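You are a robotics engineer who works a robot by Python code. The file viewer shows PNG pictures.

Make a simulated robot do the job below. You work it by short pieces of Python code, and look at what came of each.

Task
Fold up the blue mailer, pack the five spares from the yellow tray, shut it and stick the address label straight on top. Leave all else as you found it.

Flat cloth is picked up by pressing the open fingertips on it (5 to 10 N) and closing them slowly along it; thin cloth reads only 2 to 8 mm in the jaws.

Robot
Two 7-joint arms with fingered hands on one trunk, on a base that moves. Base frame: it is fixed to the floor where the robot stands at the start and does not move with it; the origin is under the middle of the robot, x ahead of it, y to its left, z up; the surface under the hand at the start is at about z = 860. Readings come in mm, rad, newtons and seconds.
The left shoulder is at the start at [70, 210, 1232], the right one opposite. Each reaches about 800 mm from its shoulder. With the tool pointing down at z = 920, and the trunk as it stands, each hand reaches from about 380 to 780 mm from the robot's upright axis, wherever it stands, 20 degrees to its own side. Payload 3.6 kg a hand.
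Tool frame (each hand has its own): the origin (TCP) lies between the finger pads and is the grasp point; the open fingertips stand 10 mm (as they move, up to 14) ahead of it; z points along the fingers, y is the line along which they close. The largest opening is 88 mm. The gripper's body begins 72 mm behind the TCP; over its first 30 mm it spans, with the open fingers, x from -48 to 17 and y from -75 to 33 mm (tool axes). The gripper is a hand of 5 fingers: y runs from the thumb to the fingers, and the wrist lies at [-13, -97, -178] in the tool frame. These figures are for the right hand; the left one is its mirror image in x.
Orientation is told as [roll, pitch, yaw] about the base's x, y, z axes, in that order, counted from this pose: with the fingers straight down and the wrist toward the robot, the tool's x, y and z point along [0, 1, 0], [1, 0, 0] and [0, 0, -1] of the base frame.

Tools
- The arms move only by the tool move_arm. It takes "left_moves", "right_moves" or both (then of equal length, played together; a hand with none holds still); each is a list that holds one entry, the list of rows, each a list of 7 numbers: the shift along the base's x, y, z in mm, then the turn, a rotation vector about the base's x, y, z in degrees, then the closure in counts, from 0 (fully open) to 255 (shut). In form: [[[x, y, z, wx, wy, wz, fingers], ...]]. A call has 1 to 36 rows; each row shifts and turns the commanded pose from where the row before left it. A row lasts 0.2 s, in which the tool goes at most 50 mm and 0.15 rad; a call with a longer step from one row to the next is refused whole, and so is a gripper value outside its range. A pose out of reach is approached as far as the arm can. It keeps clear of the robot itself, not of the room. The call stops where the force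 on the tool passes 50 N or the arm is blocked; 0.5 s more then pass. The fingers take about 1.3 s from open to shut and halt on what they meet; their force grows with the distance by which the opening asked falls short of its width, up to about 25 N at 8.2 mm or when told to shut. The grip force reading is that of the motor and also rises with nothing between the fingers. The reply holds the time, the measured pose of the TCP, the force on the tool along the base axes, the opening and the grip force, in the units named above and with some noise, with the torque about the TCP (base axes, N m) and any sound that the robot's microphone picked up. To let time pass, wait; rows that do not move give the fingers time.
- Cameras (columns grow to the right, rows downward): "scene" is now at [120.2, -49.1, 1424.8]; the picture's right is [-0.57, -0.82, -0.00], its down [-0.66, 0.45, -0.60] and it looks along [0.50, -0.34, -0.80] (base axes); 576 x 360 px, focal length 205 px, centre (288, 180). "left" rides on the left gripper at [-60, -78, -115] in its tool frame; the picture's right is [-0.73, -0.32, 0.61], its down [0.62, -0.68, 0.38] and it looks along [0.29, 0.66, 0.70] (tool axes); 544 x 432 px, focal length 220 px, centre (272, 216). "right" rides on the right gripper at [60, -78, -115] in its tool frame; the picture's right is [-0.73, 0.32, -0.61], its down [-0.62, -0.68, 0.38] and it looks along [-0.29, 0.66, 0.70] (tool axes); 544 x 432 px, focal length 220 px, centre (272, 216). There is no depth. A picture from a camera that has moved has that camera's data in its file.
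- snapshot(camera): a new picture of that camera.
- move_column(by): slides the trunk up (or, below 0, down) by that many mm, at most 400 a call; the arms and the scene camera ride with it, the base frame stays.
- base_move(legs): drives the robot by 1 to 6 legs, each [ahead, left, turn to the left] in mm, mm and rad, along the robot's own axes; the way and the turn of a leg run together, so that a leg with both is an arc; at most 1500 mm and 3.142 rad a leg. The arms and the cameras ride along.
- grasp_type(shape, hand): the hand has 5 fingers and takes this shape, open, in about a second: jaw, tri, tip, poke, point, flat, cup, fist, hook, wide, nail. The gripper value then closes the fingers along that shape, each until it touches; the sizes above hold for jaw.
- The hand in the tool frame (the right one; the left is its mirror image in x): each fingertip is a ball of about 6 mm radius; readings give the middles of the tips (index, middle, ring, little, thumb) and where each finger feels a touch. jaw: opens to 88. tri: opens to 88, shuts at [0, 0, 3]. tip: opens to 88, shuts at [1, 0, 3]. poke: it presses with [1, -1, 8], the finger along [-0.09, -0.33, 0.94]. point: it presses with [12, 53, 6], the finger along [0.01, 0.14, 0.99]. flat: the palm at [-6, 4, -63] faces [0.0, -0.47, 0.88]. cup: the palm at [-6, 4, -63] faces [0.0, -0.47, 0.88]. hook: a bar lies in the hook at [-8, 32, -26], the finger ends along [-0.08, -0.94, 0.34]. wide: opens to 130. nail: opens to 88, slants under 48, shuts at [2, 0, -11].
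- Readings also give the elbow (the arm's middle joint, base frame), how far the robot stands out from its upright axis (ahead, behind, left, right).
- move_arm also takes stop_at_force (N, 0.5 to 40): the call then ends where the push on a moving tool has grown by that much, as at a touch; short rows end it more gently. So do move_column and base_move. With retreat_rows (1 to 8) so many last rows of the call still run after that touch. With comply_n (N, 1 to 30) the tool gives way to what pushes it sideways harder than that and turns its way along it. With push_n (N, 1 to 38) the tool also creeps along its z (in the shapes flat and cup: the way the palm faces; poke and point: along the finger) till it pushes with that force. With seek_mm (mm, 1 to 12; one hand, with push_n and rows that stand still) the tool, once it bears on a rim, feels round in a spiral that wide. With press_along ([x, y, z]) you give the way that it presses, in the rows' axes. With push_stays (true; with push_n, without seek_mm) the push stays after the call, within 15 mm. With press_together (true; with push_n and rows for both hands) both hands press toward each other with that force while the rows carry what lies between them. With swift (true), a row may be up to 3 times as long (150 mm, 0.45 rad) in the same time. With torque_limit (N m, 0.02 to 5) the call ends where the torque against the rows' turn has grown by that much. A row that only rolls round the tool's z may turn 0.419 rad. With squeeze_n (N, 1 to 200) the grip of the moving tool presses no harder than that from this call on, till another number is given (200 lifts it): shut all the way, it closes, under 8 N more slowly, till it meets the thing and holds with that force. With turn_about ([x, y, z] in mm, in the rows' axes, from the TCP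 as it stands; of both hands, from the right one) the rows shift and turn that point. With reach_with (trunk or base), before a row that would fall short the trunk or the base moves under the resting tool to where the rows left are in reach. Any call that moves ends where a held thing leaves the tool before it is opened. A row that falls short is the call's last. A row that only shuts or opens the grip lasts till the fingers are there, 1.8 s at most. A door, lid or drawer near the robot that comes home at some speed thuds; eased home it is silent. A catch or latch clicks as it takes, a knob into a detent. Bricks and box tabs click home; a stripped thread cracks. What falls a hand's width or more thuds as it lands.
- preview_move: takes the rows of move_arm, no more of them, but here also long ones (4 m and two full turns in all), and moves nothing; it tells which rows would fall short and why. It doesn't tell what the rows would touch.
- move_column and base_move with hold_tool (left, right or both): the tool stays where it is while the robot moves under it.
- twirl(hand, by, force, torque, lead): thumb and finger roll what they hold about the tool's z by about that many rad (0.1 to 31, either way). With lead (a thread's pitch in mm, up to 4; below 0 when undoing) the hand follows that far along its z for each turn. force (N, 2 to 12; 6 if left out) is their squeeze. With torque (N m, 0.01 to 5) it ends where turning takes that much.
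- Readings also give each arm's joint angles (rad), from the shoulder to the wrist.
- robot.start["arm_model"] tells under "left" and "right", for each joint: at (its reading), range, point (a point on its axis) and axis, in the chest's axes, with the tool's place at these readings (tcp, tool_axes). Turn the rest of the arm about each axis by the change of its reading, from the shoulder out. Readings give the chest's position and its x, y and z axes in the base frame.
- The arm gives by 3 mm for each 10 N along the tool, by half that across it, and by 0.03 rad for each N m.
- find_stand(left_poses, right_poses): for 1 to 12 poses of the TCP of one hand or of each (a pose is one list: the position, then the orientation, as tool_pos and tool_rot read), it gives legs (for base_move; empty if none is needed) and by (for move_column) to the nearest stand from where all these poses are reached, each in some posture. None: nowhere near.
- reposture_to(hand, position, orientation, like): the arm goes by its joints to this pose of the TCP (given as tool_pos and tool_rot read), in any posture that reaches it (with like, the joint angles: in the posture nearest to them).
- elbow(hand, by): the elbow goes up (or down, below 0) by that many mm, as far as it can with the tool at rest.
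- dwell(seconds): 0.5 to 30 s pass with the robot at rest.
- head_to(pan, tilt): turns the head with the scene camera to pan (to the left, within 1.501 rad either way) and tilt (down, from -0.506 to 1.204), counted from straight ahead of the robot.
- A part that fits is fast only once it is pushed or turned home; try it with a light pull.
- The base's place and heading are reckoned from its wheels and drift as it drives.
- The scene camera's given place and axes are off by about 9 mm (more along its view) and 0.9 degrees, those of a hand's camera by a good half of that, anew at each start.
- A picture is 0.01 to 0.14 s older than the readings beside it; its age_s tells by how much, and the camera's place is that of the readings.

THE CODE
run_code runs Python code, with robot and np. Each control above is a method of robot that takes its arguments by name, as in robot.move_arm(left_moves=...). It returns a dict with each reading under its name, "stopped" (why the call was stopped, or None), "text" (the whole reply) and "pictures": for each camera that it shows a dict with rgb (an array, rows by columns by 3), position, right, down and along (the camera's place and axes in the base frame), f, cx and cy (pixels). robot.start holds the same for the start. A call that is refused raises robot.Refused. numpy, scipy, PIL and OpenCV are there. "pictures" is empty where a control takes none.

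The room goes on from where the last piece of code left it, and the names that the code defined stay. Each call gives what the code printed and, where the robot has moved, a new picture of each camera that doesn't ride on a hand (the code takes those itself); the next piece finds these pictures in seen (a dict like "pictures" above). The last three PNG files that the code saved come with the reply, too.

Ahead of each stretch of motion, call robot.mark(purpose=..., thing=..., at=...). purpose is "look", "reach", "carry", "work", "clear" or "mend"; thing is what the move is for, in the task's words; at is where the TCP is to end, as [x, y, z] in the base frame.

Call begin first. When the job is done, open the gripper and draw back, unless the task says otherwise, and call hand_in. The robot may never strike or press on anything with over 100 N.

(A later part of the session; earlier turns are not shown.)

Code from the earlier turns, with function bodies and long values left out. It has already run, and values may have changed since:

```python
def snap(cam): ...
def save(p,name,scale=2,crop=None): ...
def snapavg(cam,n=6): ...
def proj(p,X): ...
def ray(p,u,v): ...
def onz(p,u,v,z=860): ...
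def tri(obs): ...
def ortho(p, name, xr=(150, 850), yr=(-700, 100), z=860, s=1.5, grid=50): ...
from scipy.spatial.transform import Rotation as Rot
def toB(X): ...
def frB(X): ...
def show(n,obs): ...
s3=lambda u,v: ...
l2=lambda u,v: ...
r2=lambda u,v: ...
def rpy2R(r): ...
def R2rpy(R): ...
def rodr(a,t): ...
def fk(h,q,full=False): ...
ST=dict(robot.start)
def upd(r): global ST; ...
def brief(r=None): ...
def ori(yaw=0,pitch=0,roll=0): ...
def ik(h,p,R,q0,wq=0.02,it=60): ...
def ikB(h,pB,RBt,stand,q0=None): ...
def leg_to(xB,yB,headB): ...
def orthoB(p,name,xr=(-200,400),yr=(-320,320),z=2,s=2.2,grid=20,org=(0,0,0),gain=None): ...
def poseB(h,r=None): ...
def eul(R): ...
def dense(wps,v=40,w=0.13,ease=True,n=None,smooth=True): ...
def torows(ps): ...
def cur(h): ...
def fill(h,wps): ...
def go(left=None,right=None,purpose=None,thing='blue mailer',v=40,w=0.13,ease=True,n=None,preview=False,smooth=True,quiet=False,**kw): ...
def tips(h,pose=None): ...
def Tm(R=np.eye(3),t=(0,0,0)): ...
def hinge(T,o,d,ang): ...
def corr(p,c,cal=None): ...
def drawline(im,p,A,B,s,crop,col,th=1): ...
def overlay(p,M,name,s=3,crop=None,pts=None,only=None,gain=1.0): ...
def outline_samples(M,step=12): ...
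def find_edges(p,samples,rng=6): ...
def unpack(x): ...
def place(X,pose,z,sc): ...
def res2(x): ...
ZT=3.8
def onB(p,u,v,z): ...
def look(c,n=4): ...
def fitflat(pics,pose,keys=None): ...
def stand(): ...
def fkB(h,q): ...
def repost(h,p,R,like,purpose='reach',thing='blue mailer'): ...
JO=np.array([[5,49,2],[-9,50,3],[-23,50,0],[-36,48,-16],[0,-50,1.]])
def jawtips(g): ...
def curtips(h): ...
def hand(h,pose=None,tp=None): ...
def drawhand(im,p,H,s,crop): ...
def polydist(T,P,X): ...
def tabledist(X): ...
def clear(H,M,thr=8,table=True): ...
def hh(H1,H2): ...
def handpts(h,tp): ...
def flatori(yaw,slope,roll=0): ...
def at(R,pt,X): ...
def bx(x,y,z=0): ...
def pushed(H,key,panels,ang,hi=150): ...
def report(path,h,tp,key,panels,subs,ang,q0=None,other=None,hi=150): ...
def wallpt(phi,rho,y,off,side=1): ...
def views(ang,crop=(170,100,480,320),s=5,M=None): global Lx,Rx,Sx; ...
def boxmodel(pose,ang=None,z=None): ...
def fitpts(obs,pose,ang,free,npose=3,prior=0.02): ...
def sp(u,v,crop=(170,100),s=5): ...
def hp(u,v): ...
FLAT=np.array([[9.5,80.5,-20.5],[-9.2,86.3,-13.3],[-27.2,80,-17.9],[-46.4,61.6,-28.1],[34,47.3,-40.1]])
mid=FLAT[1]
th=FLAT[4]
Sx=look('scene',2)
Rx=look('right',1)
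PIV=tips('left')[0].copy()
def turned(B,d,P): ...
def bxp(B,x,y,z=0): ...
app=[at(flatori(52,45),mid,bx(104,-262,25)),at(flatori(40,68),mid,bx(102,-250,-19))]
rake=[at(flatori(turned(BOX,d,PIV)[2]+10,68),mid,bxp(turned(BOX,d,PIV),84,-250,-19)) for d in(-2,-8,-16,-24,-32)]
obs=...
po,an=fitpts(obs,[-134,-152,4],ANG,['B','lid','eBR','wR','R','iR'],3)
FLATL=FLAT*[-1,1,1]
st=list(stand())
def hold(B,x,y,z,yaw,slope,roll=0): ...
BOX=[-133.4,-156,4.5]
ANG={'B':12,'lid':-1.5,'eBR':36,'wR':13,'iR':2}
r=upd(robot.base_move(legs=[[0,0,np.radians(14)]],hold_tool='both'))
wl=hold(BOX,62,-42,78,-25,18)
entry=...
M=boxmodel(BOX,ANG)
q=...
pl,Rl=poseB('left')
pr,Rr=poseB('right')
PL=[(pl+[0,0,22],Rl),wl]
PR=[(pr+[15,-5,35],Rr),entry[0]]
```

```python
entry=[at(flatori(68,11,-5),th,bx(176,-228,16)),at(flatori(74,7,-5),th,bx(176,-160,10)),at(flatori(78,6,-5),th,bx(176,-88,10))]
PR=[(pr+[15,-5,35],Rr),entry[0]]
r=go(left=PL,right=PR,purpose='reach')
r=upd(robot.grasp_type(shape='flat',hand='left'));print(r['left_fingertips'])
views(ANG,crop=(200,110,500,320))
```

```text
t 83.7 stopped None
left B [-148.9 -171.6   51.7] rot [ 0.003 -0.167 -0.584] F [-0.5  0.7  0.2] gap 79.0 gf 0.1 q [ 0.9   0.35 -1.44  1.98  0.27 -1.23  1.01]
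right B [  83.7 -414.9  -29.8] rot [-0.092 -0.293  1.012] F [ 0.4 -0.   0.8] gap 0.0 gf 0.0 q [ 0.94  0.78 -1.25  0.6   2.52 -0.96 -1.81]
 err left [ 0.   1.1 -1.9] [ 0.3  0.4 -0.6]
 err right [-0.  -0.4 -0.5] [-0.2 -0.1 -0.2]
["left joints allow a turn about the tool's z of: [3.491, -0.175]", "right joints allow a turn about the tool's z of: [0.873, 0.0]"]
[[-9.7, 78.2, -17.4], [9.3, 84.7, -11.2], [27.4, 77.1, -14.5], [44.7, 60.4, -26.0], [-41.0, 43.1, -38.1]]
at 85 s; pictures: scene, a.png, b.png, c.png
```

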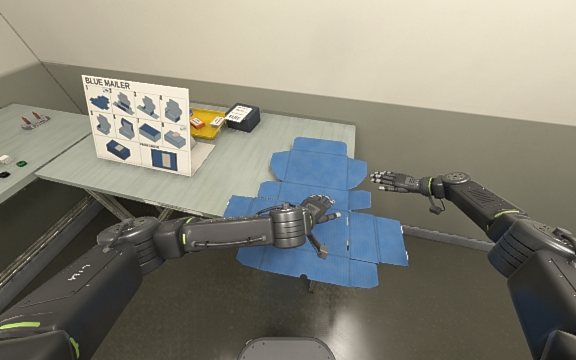

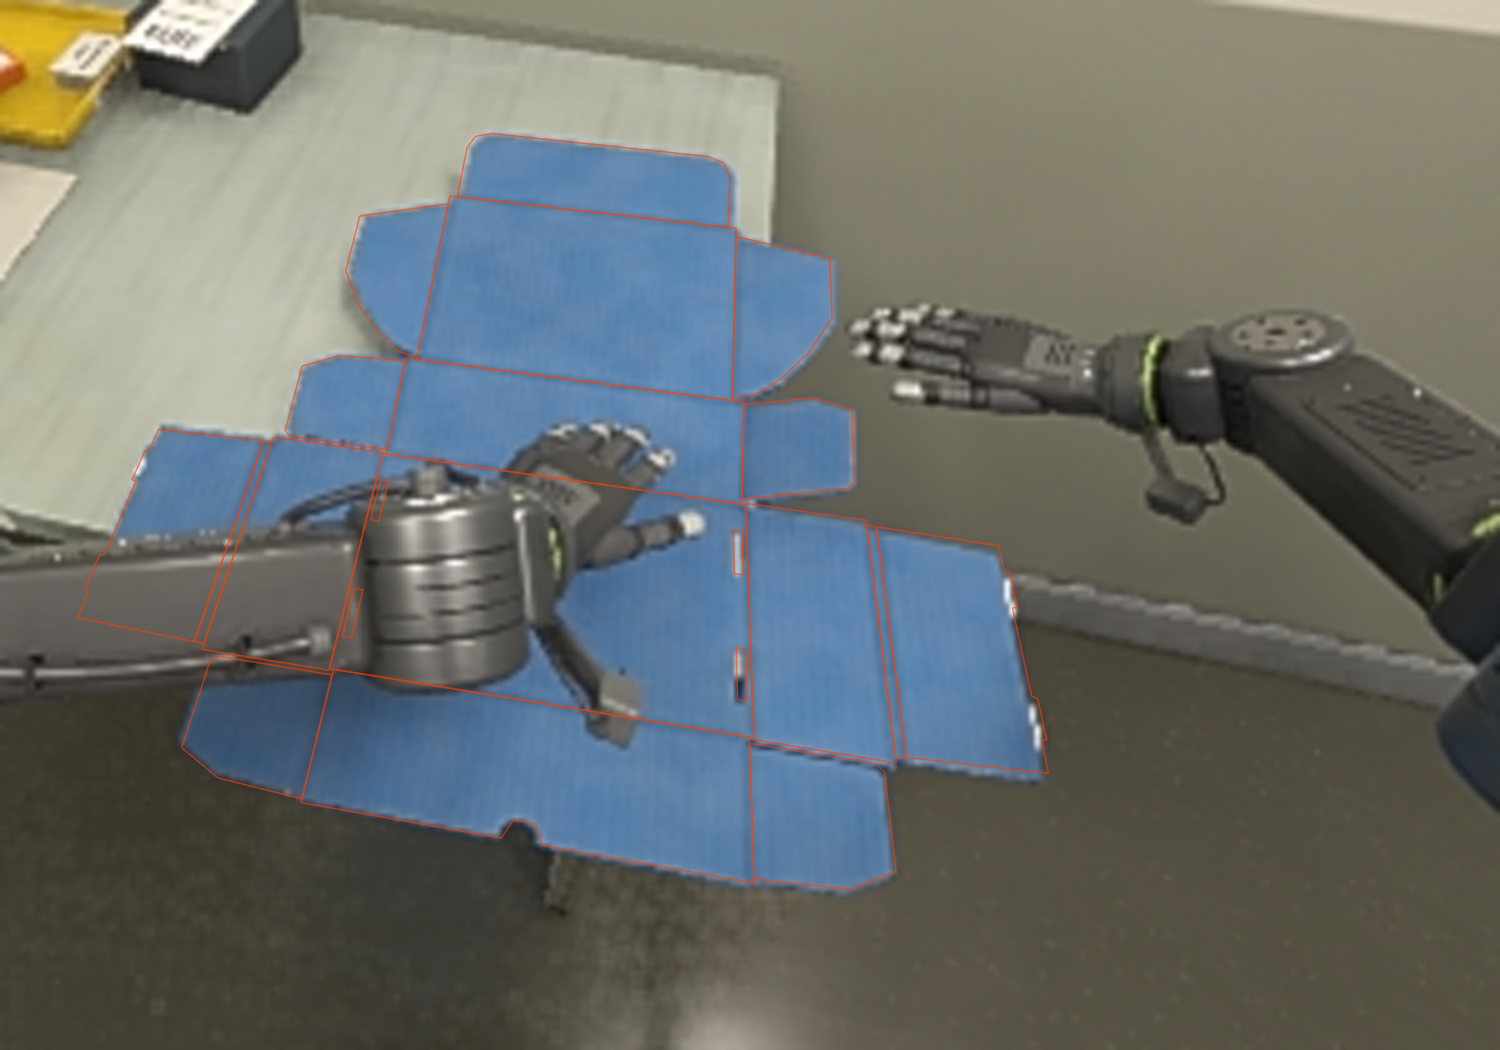

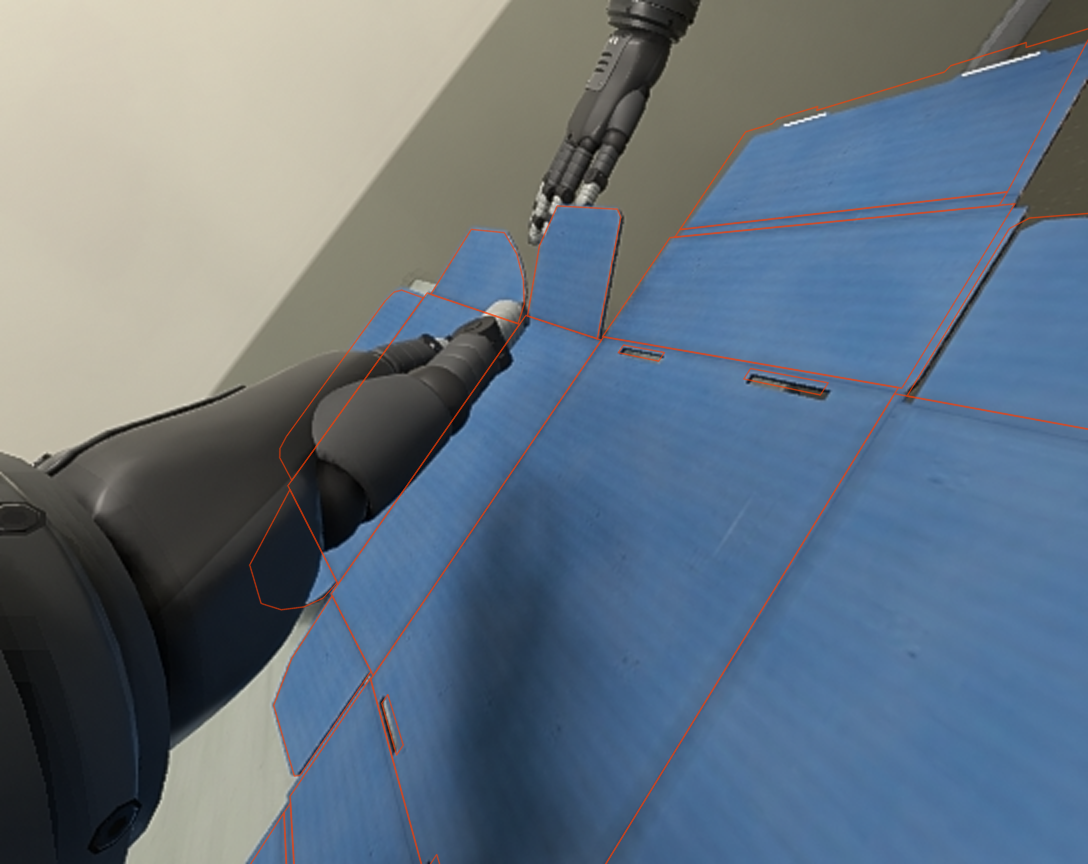

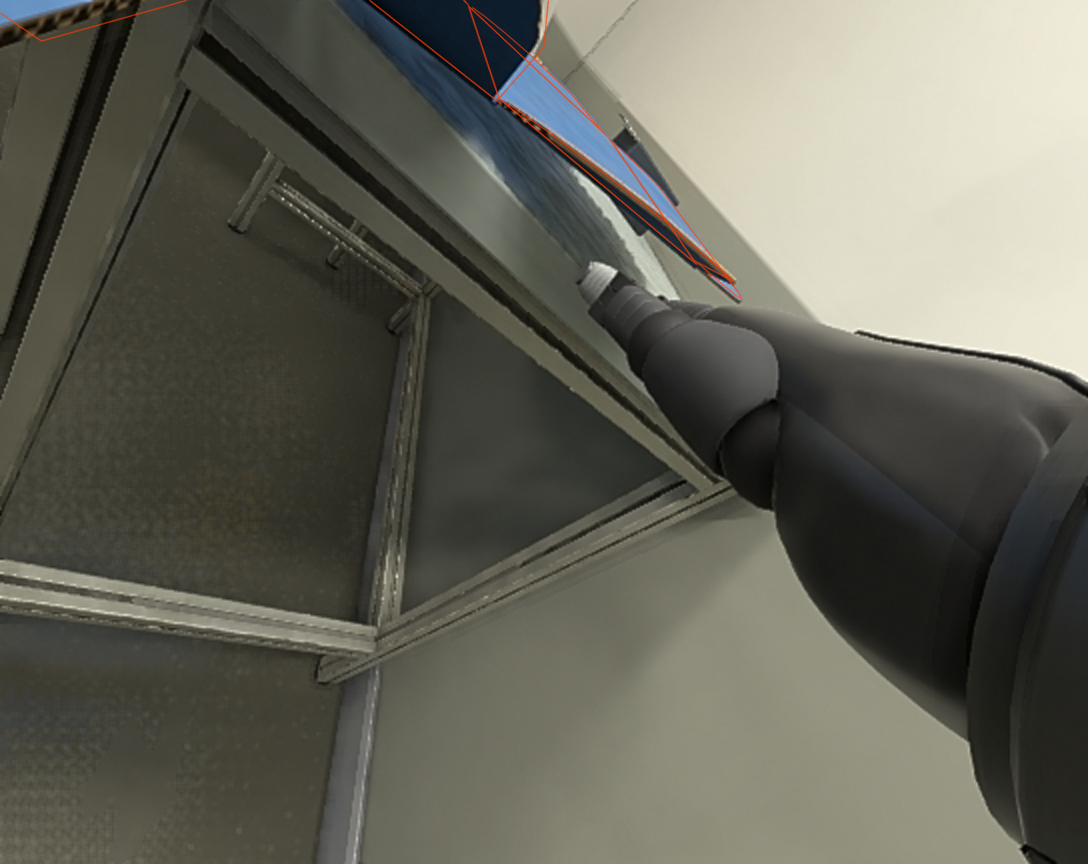

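```python
r=go(left=[hold(BOX,66,-42,11,-25,18)],purpose='reach',v=25,quiet=True)
r=go(left=[(None,None)],n=10,ease=False,push_n=14,press_along=[0,0,-1],push_stays=True)
def rel(X,B=None):
    B=B or BOX;return (np.asarray(X)-[B[0],B[1],ZT])@Rot.from_euler('z',B[2],degrees=True).as_matrix()
print(r['left_fingertips'],rel(tips('left')).round(1))
views(ANG,crop=(200,110,500,320))
```

```text
t 88.7 stopped None
left B [-144.9 -172.6  -32.7] rot [-0.001 -0.214 -0.567] F [-1.2  1.1 12.7] gap 0.0 gf 0.0 q [ 0.75  0.34 -1.5   1.78  0.04 -1.01  1.08]
right B [  83.8 -413.4  -29.7] rot [-0.09  -0.294  1.012] F [-0.3  0.1 -0.3] gap 0.0 gf 0.0 q [ 0.95  0.77 -1.25  0.59  2.52 -0.97 -1.82]
 err left [  0.3  -0.6 -19.1] [-0.6 -2.5  0.6]
['left_mean force: [-1.19, 1.2, 6.9]', 'left_still pressing with: 14', 'left_touch: [[-10.1, 81.6, -18.1], [9.6, 90.7, -15.5], [27.9, 83.5, -17.4], [45.8, 59.2, -23.6], -]', 'right_mean force: [0.06, 0.03, 0.0]', "left joints allow a turn about the tool's z of: [0.873, -0.524]"]
[[-10.3, 81.9, -23.1], [9.2, 91.9, -20.8], [28.1, 82.3, -22.2], [46.2, 61.3, -26.6], [-34.6, 46.9, -39.8]] [[ 51.2 -56.4   3.5]
 [ 68.7 -43.    3.3]
 [ 67.8 -21.7   2.6]
 [ 55.9   3.7   2.5]
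 [  6.8 -62.7  12.4]]
at 89 s; pictures: scene, a.png, b.png, c.png
```

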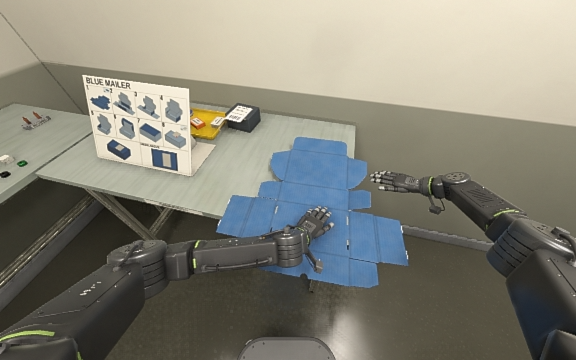

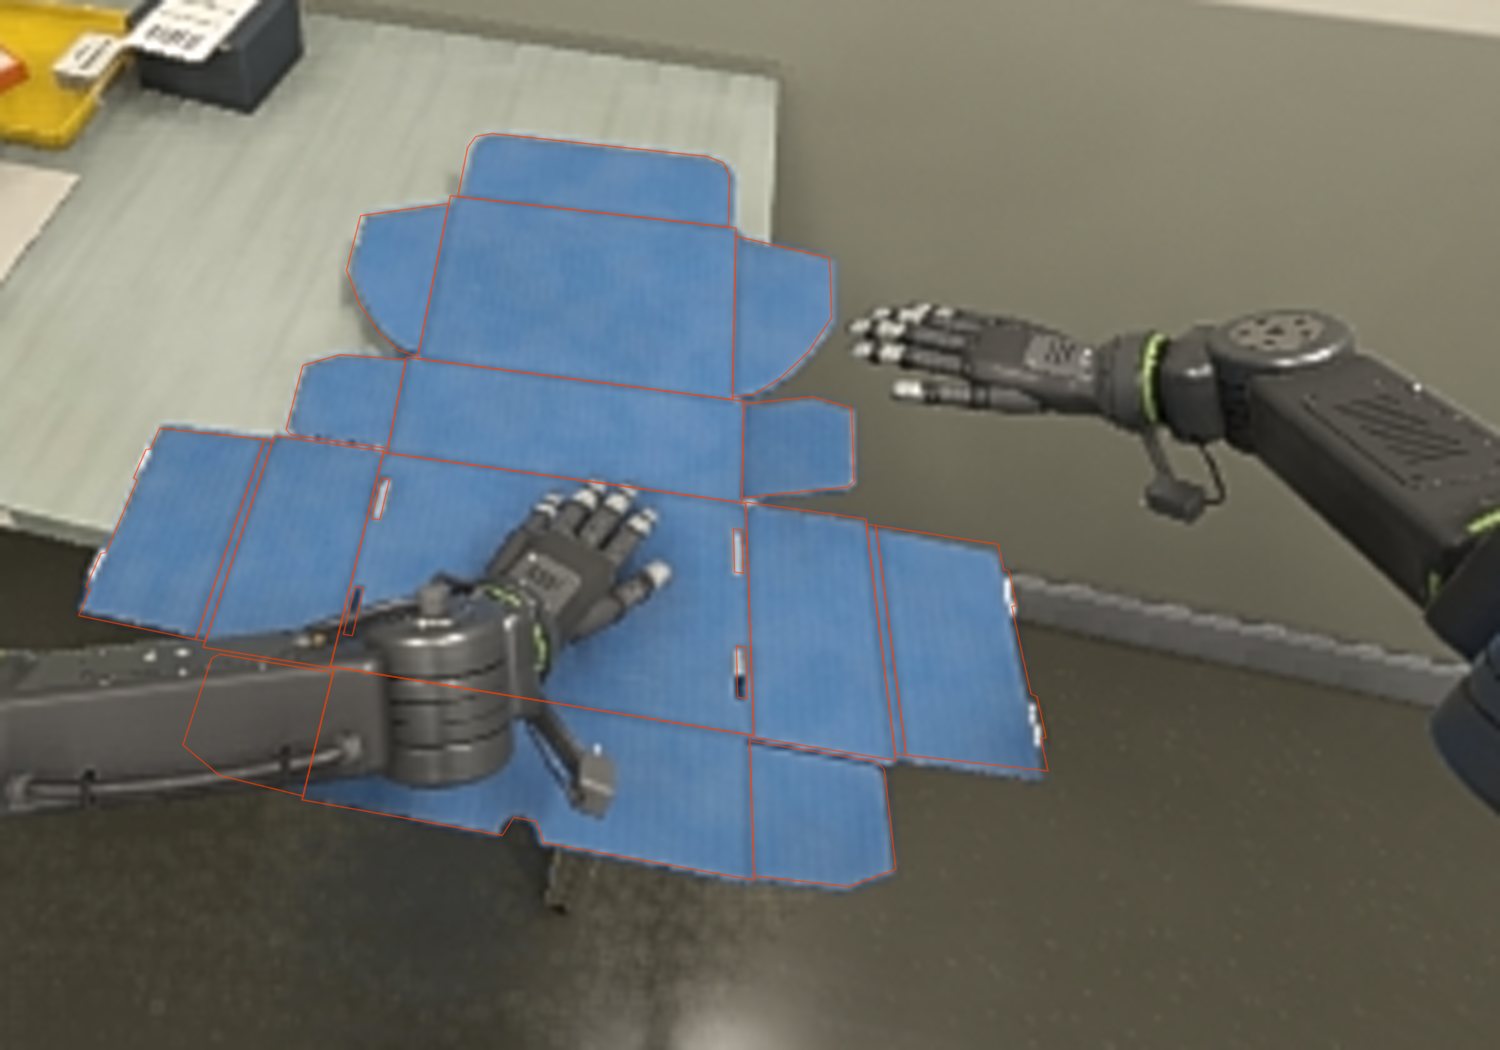

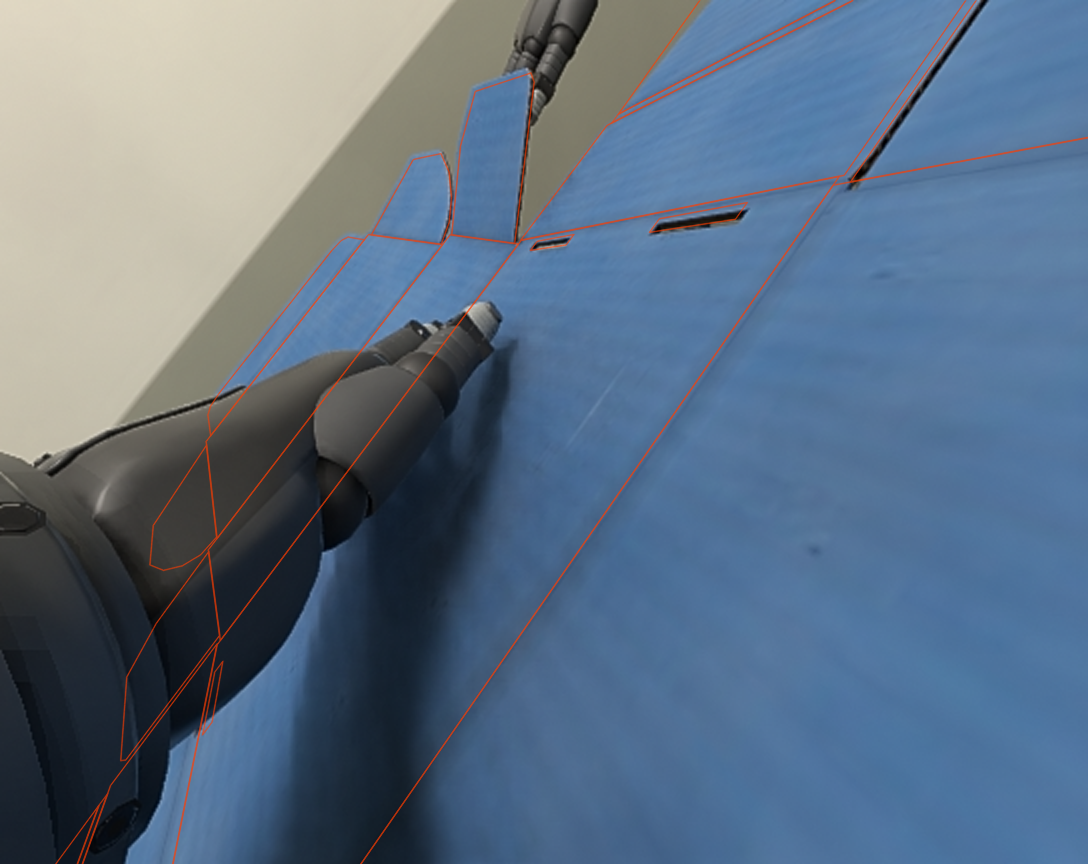

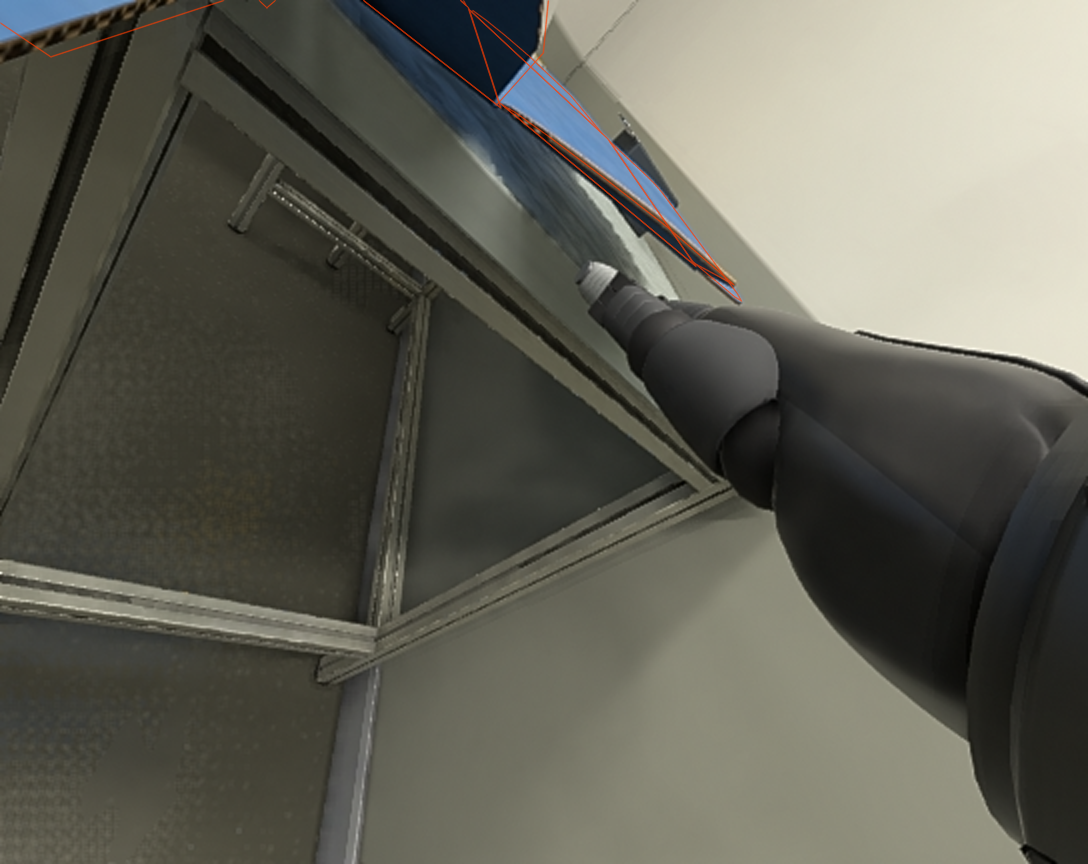

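```python
pathB=[at(flatori(80,7,-7),th,wallpt(20,102,-88,8)),at(flatori(82,8,-10),th,wallpt(35,104,-88,8)),at(flatori(84,8,-12),th,wallpt(52,106,-88,8)),at(flatori(86,8,-12),th,wallpt(70,108,-88,8)),at(flatori(88,8,-12),th,wallpt(88,110,-88,8))]
report(entry[1:]+pathB,'right',FLAT,'B',['B','lid'],['wR'],ANG)
D=go(right=entry[1:]+pathB,preview=True,v=20)
```

```text
[  84. -341.  -37.] None {'wR': np.float64(1.0)} {'table': ('middle', -1)} ik 0 0.25
[  81. -266.  -38.] (np.float64(14.0), 'lid', 'thumb', [25.0, -114.0, -7.0]) {'wR': np.float64(21.0)} {'table': ('middle', 0)} ik 0 0.29
[  83. -266.  -19.] (np.float64(24.0), 'lid', 'thumb', [29.0, -114.0, -8.0]) {'wR': np.float64(20.0)} {} ik 0 0.32
[  78. -266.   10.] (np.float64(39.0), 'lid', 'thumb', [34.0, -113.0, -9.0]) {'wR': np.float64(17.0)} {} ik 0 0.37
[  63. -266.   37.] (np.float64(55.0), 'lid', 'thumb', [38.0, -113.0, -9.0]) {'wR': np.float64(13.0)} {} ik 0 0.4
[  37. -267.   57.] (np.float64(71.0), 'lid', 'thumb', [40.0, -108.0, -8.0]) {'wR': np.float64(7.0)} {} ik 0 0.42
[   6. -268.   68.] (np.float64(88.0), 'lid', 'thumb', [35.0, -88.0, -7.0]) {'wR': None} {} ik 0 0.45
17 rows; every row is in reach
right fingertips at the last pose, as now bent (base frame): [[302.0, -567.0, 973.0], [322.0, -563.0, 975.0], [338.0, -574.0, 980.0], [351.0, -599.0, 984.0], [270.0, -598.0, 974.0]]
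at 89 s; pictures: scene
```

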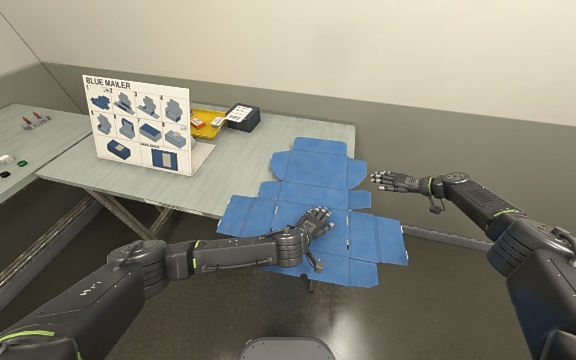

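```python
entry=[entry[0],at(flatori(74,7,-8),th,bx(177,-160,13.5)),at(flatori(78,6,-8),th,bx(177,-88,13))]
r=go(right=entry[1:],purpose='reach',v=22)
views({**ANG,'B':15},crop=(200,110,500,320))
```

```text
t 91.9 stopped None
left B [-144.5 -173.3  -29.9] rot [-0.001 -0.22  -0.569] F [ 2.4 -0.1 15.1] gap 80.6 gf 0.2 q [ 0.75  0.34 -1.5   1.79  0.03 -1.01  1.08]
right B [  82.9 -268.   -32.1] rot [-0.148 -0.386  1.219] F [-0.5 -0.8  0.2] gap 0.0 gf 0.0 q [ 0.93  0.54 -1.1   0.59  2.35 -0.95 -1.85]
 err right [-2.  -1.9  0.8] [0.3 0.  0.1]
['left_still pressing with: 14', 'left_touch: [[-9.9, 80.1, -15.7], [8.8, 89.2, -14.4], [27.0, 79.9, -15.5], -, -]', "right joints allow a turn about the tool's z of: [1.222, 0.0]"]
at 92 s; pictures: scene, a.png, b.png, c.png
```

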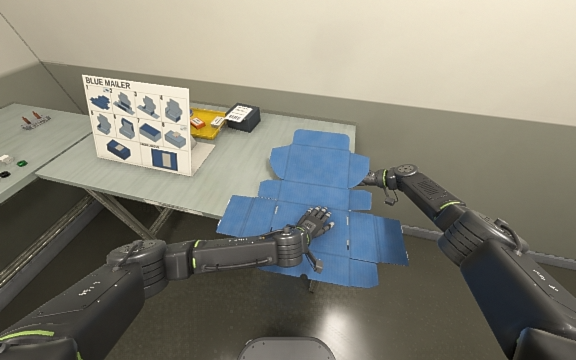

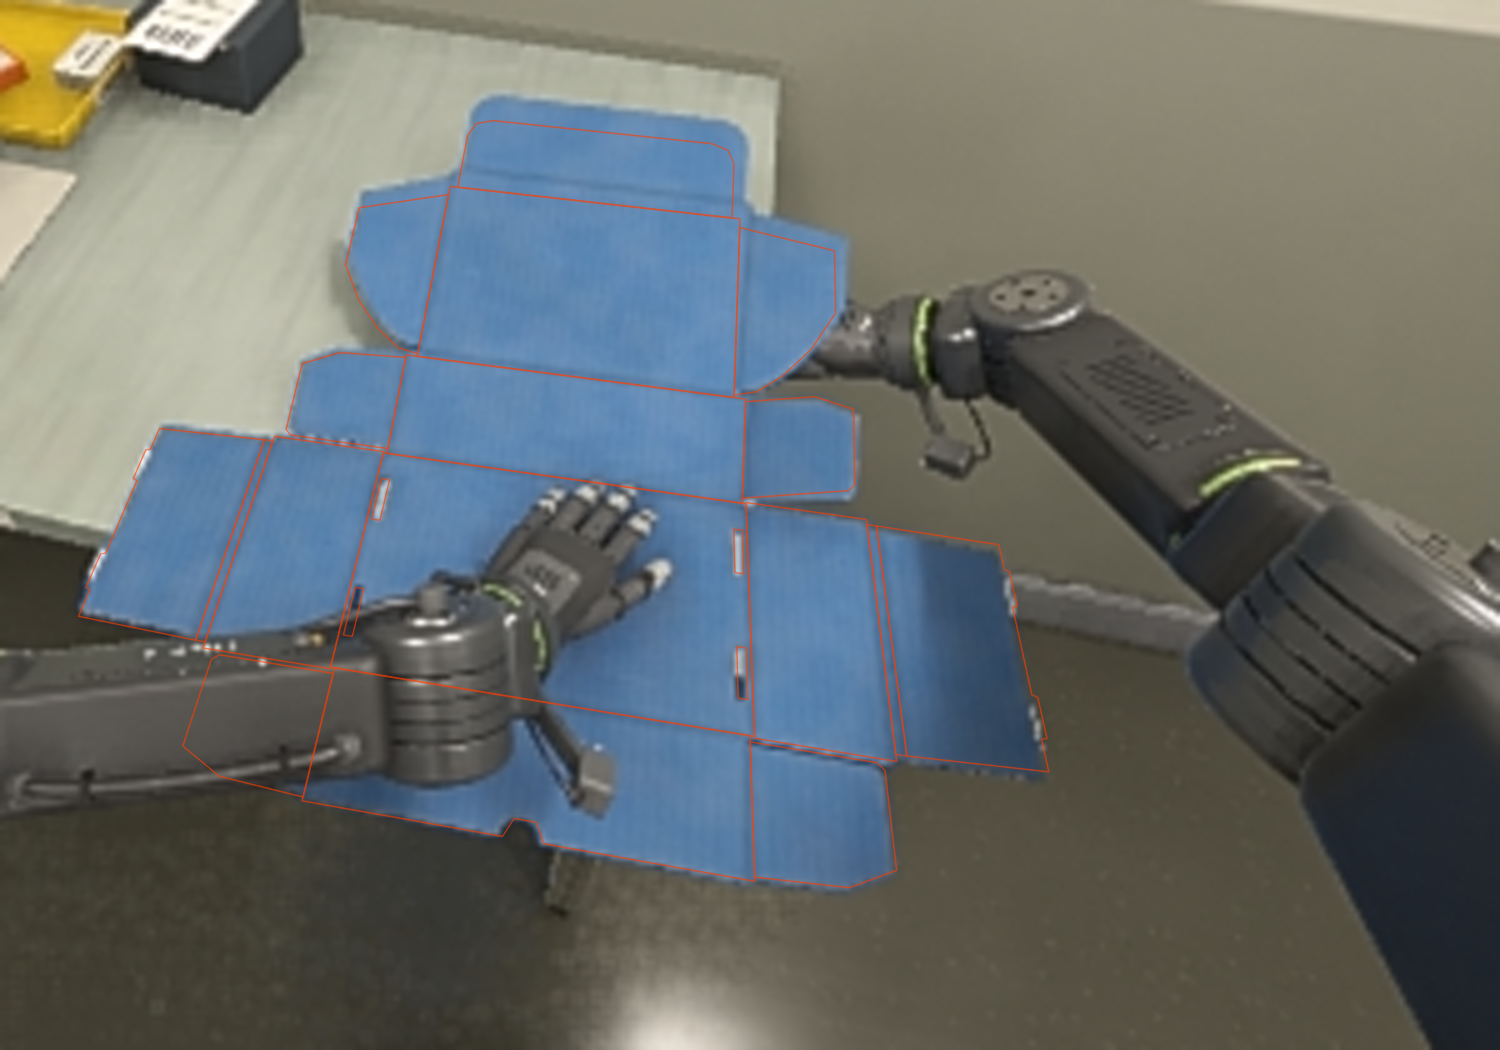

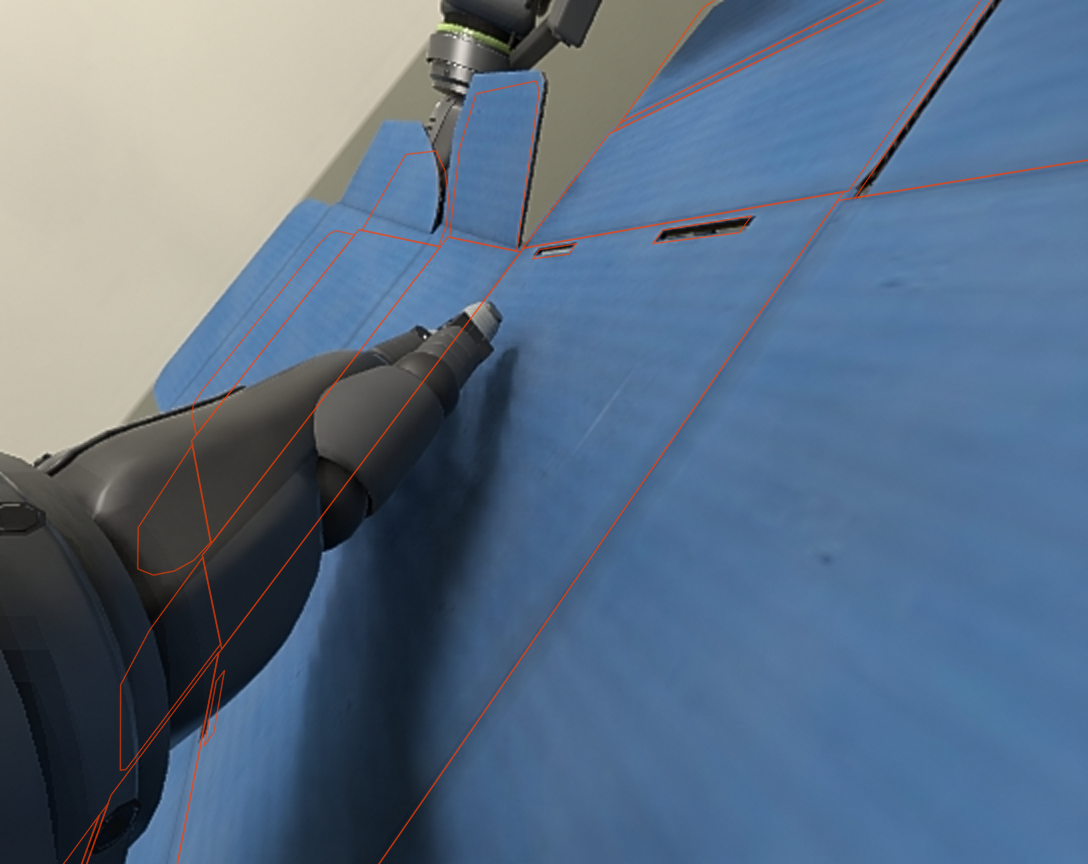

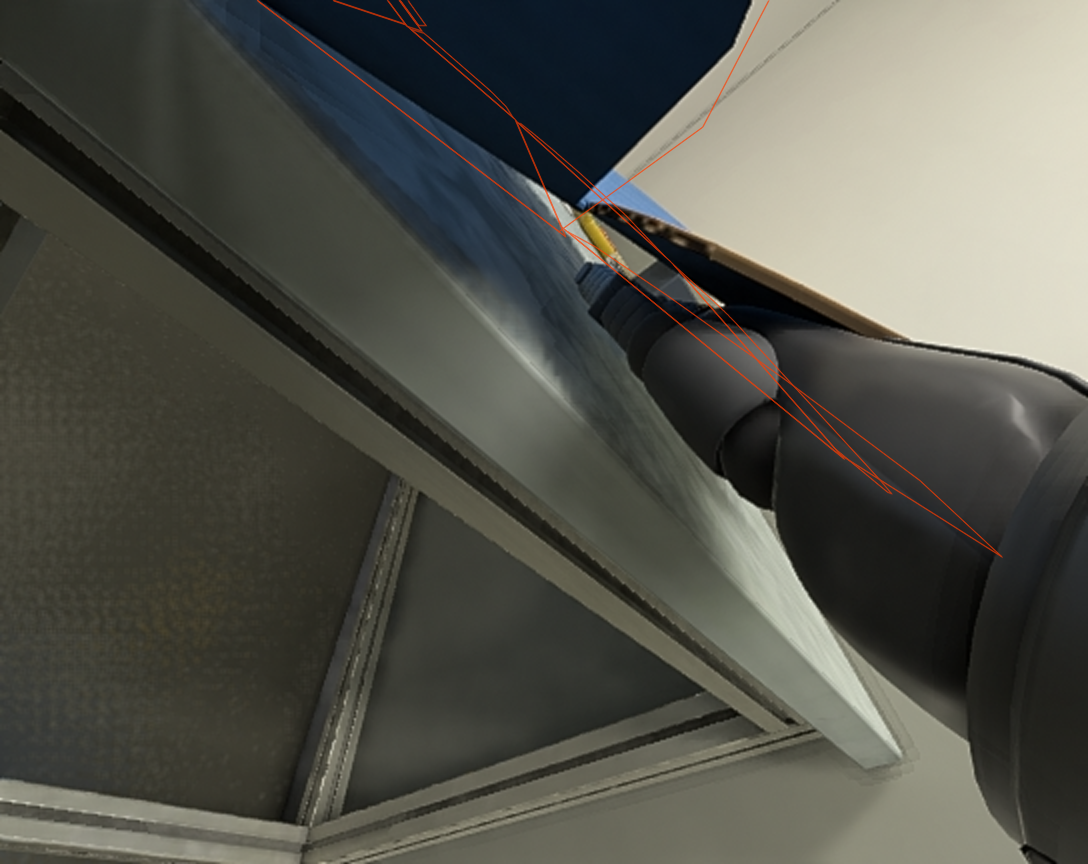

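```python
r=go(right=pathB,purpose='work',v=17)
print(rel(tips('left')).round(1))
views({**ANG,'B':88},crop=(200,90,500,300))
```

```text
t 94.7 stopped None
left B [-146.3 -174.1  -29.8] rot [-0.001 -0.222 -0.569] F [-1.2  0.9 14.1] gap 0.0 gf 0.0 q [ 0.75  0.34 -1.5   1.79  0.03 -1.01  1.08]
right B [   7.1 -266.1   67.6] rot [-0.218 -0.337  1.418] F [ 1.7  1.  -1.4] gap 0.0 gf 0.0 q [ 1.    0.96 -1.26  1.41  2.26 -0.78 -1.52]
 err right [ 1.1  1.7 -0.2] [-0.2  0.1 -0.4]
['left_still pressing with: 14', 'left_touch: [-, [9.8, 91.0, -14.1], [27.6, 82.1, -16.1], -, -]', 'right_touch: [-, -, -, -, [39.2, 46.7, -43.9]]', "right joints allow a turn about the tool's z of: [0.524, -1.92]"]
[[ 49.  -57.1   5.4]
 [ 64.3 -44.8   0.9]
 [ 65.9 -24.9   3.6]
 [ 53.2   1.9   6.2]
 [  4.8 -63.9  15.6]]
at 95 s; pictures: scene, a.png, b.png, c.png
```

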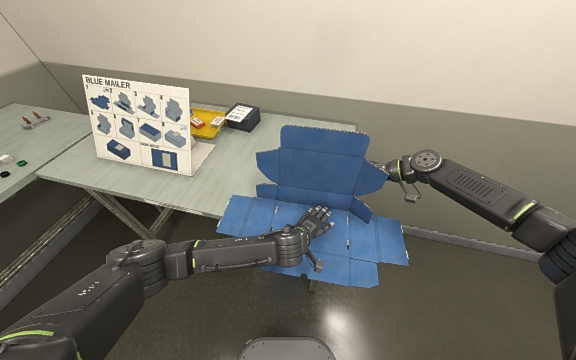

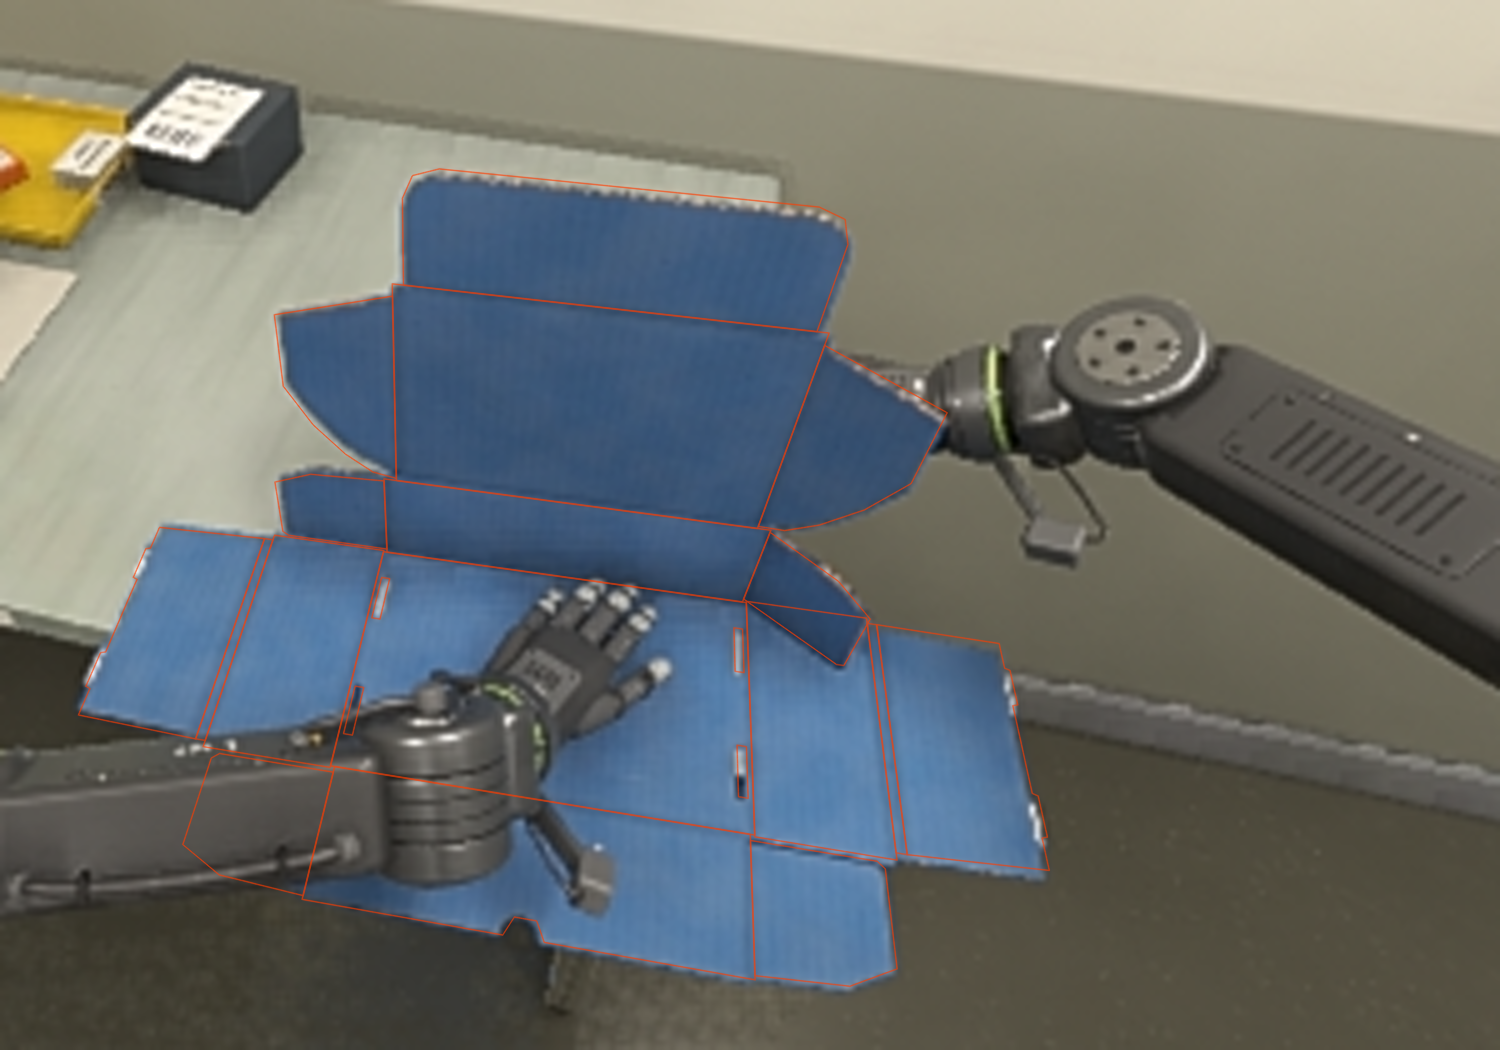

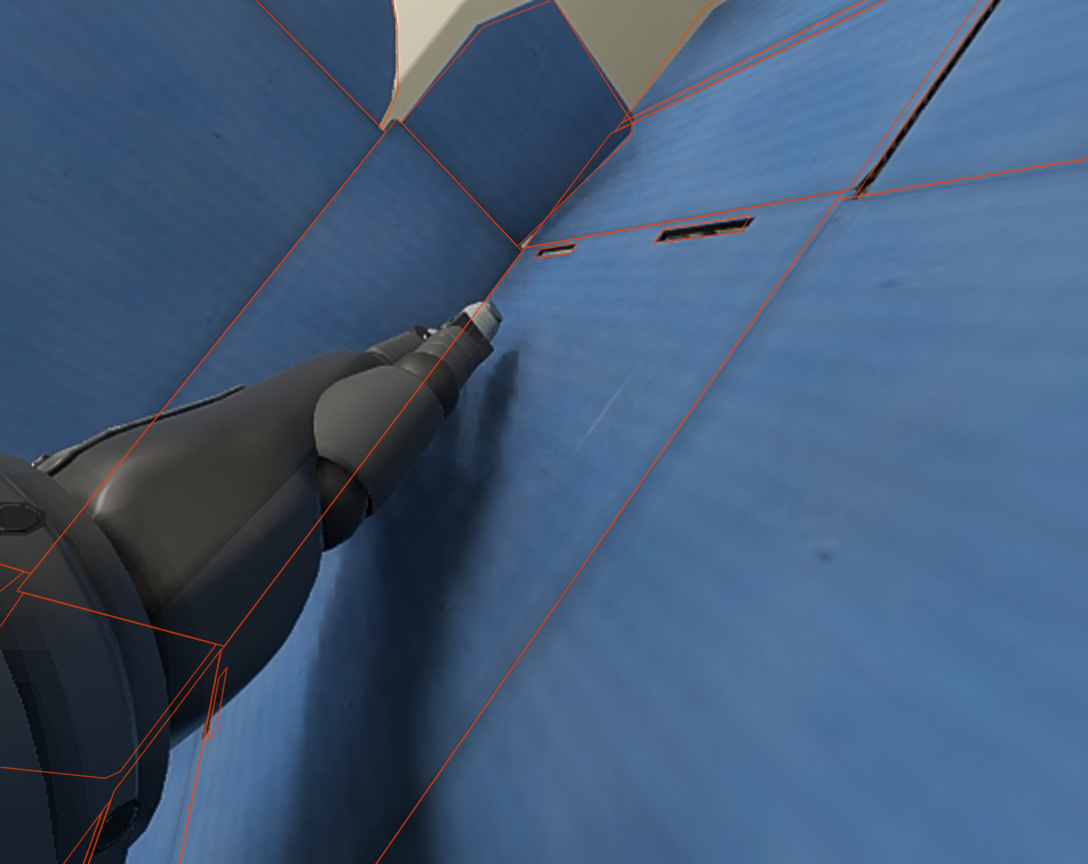

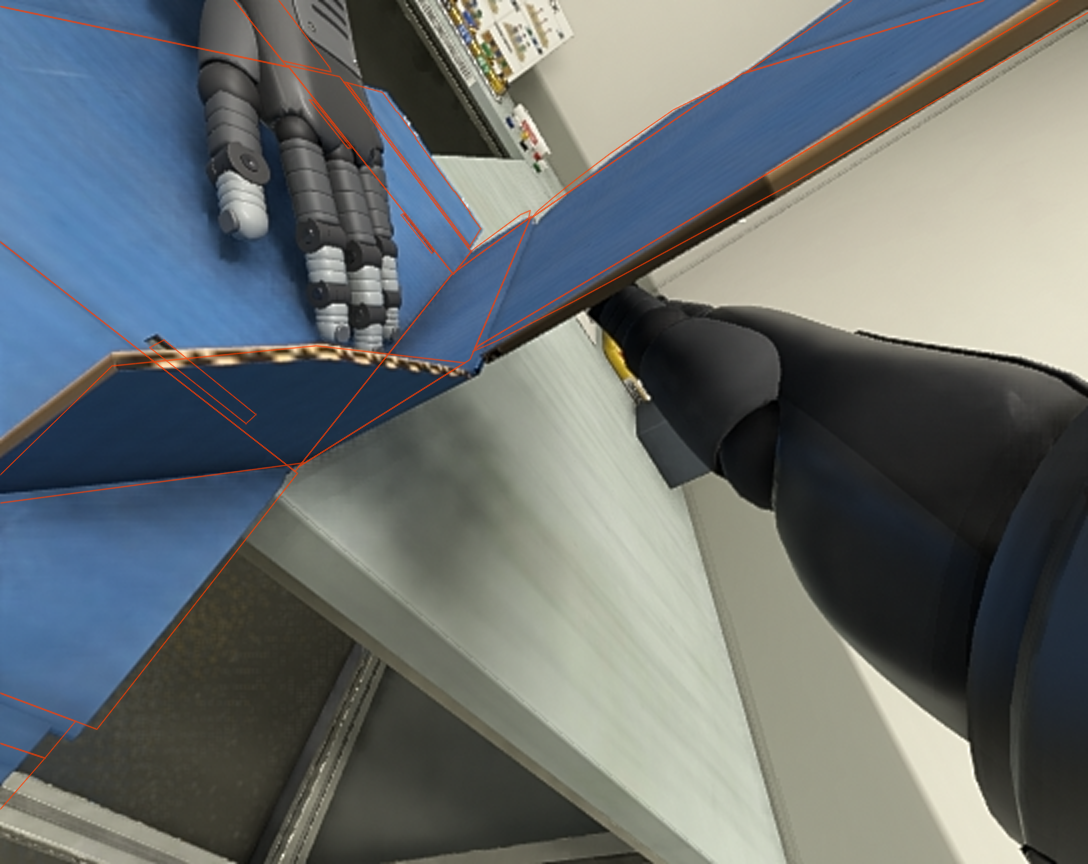

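```python
pl,Rl=poseB('left');pr,Rr=poseB('right')
r=go(left=[(pl+[6,0,3],Rl),(pl+[60,-18,3],Rl)],right=[(pr+[1,0,0],Rr),(pr+[53,-18,0],Rr)],purpose='carry',v=11)
B1=[BOX[0]+53,BOX[1]-18,BOX[2]]
views(None,crop=(200,90,500,300),M=boxmodel(B1,{**ANG,'B':88}))
```

```text
t 96.9 stopped None
left B [ -86.1 -191.7  -28.1] rot [ 0.001 -0.218 -0.571] F [-5.9  1.9 12.4] gap 80.6 gf 0.1 q [ 0.82  0.2  -1.46  1.55  0.14 -0.92  1.  ]
right B [  59.6 -284.8   67.9] rot [-0.215 -0.343  1.419] F [ 2.8 -0.   1.1] gap 0.0 gf 0.0 q [ 1.04  0.82 -1.19  1.06  2.29 -0.98 -1.66]
 err left [ 0.1  0.4 -1.3] [ 0.2  0.2 -0.1]
 err right [-0.4 -0.7  0.3] [0.3 0.2 0.1]
['left_touch: [-, [11.4, 89.9, -13.3], -, -, -]', 'right_touch: [-, -, -, -, [40.1, 53.6, -39.3]]', "left joints allow a turn about the tool's z of: [0.698, -0.698]", "right joints allow a turn about the tool's z of: [0.698, -0.524]"]
at 97 s; pictures: scene, a.png, b.png, c.png
```

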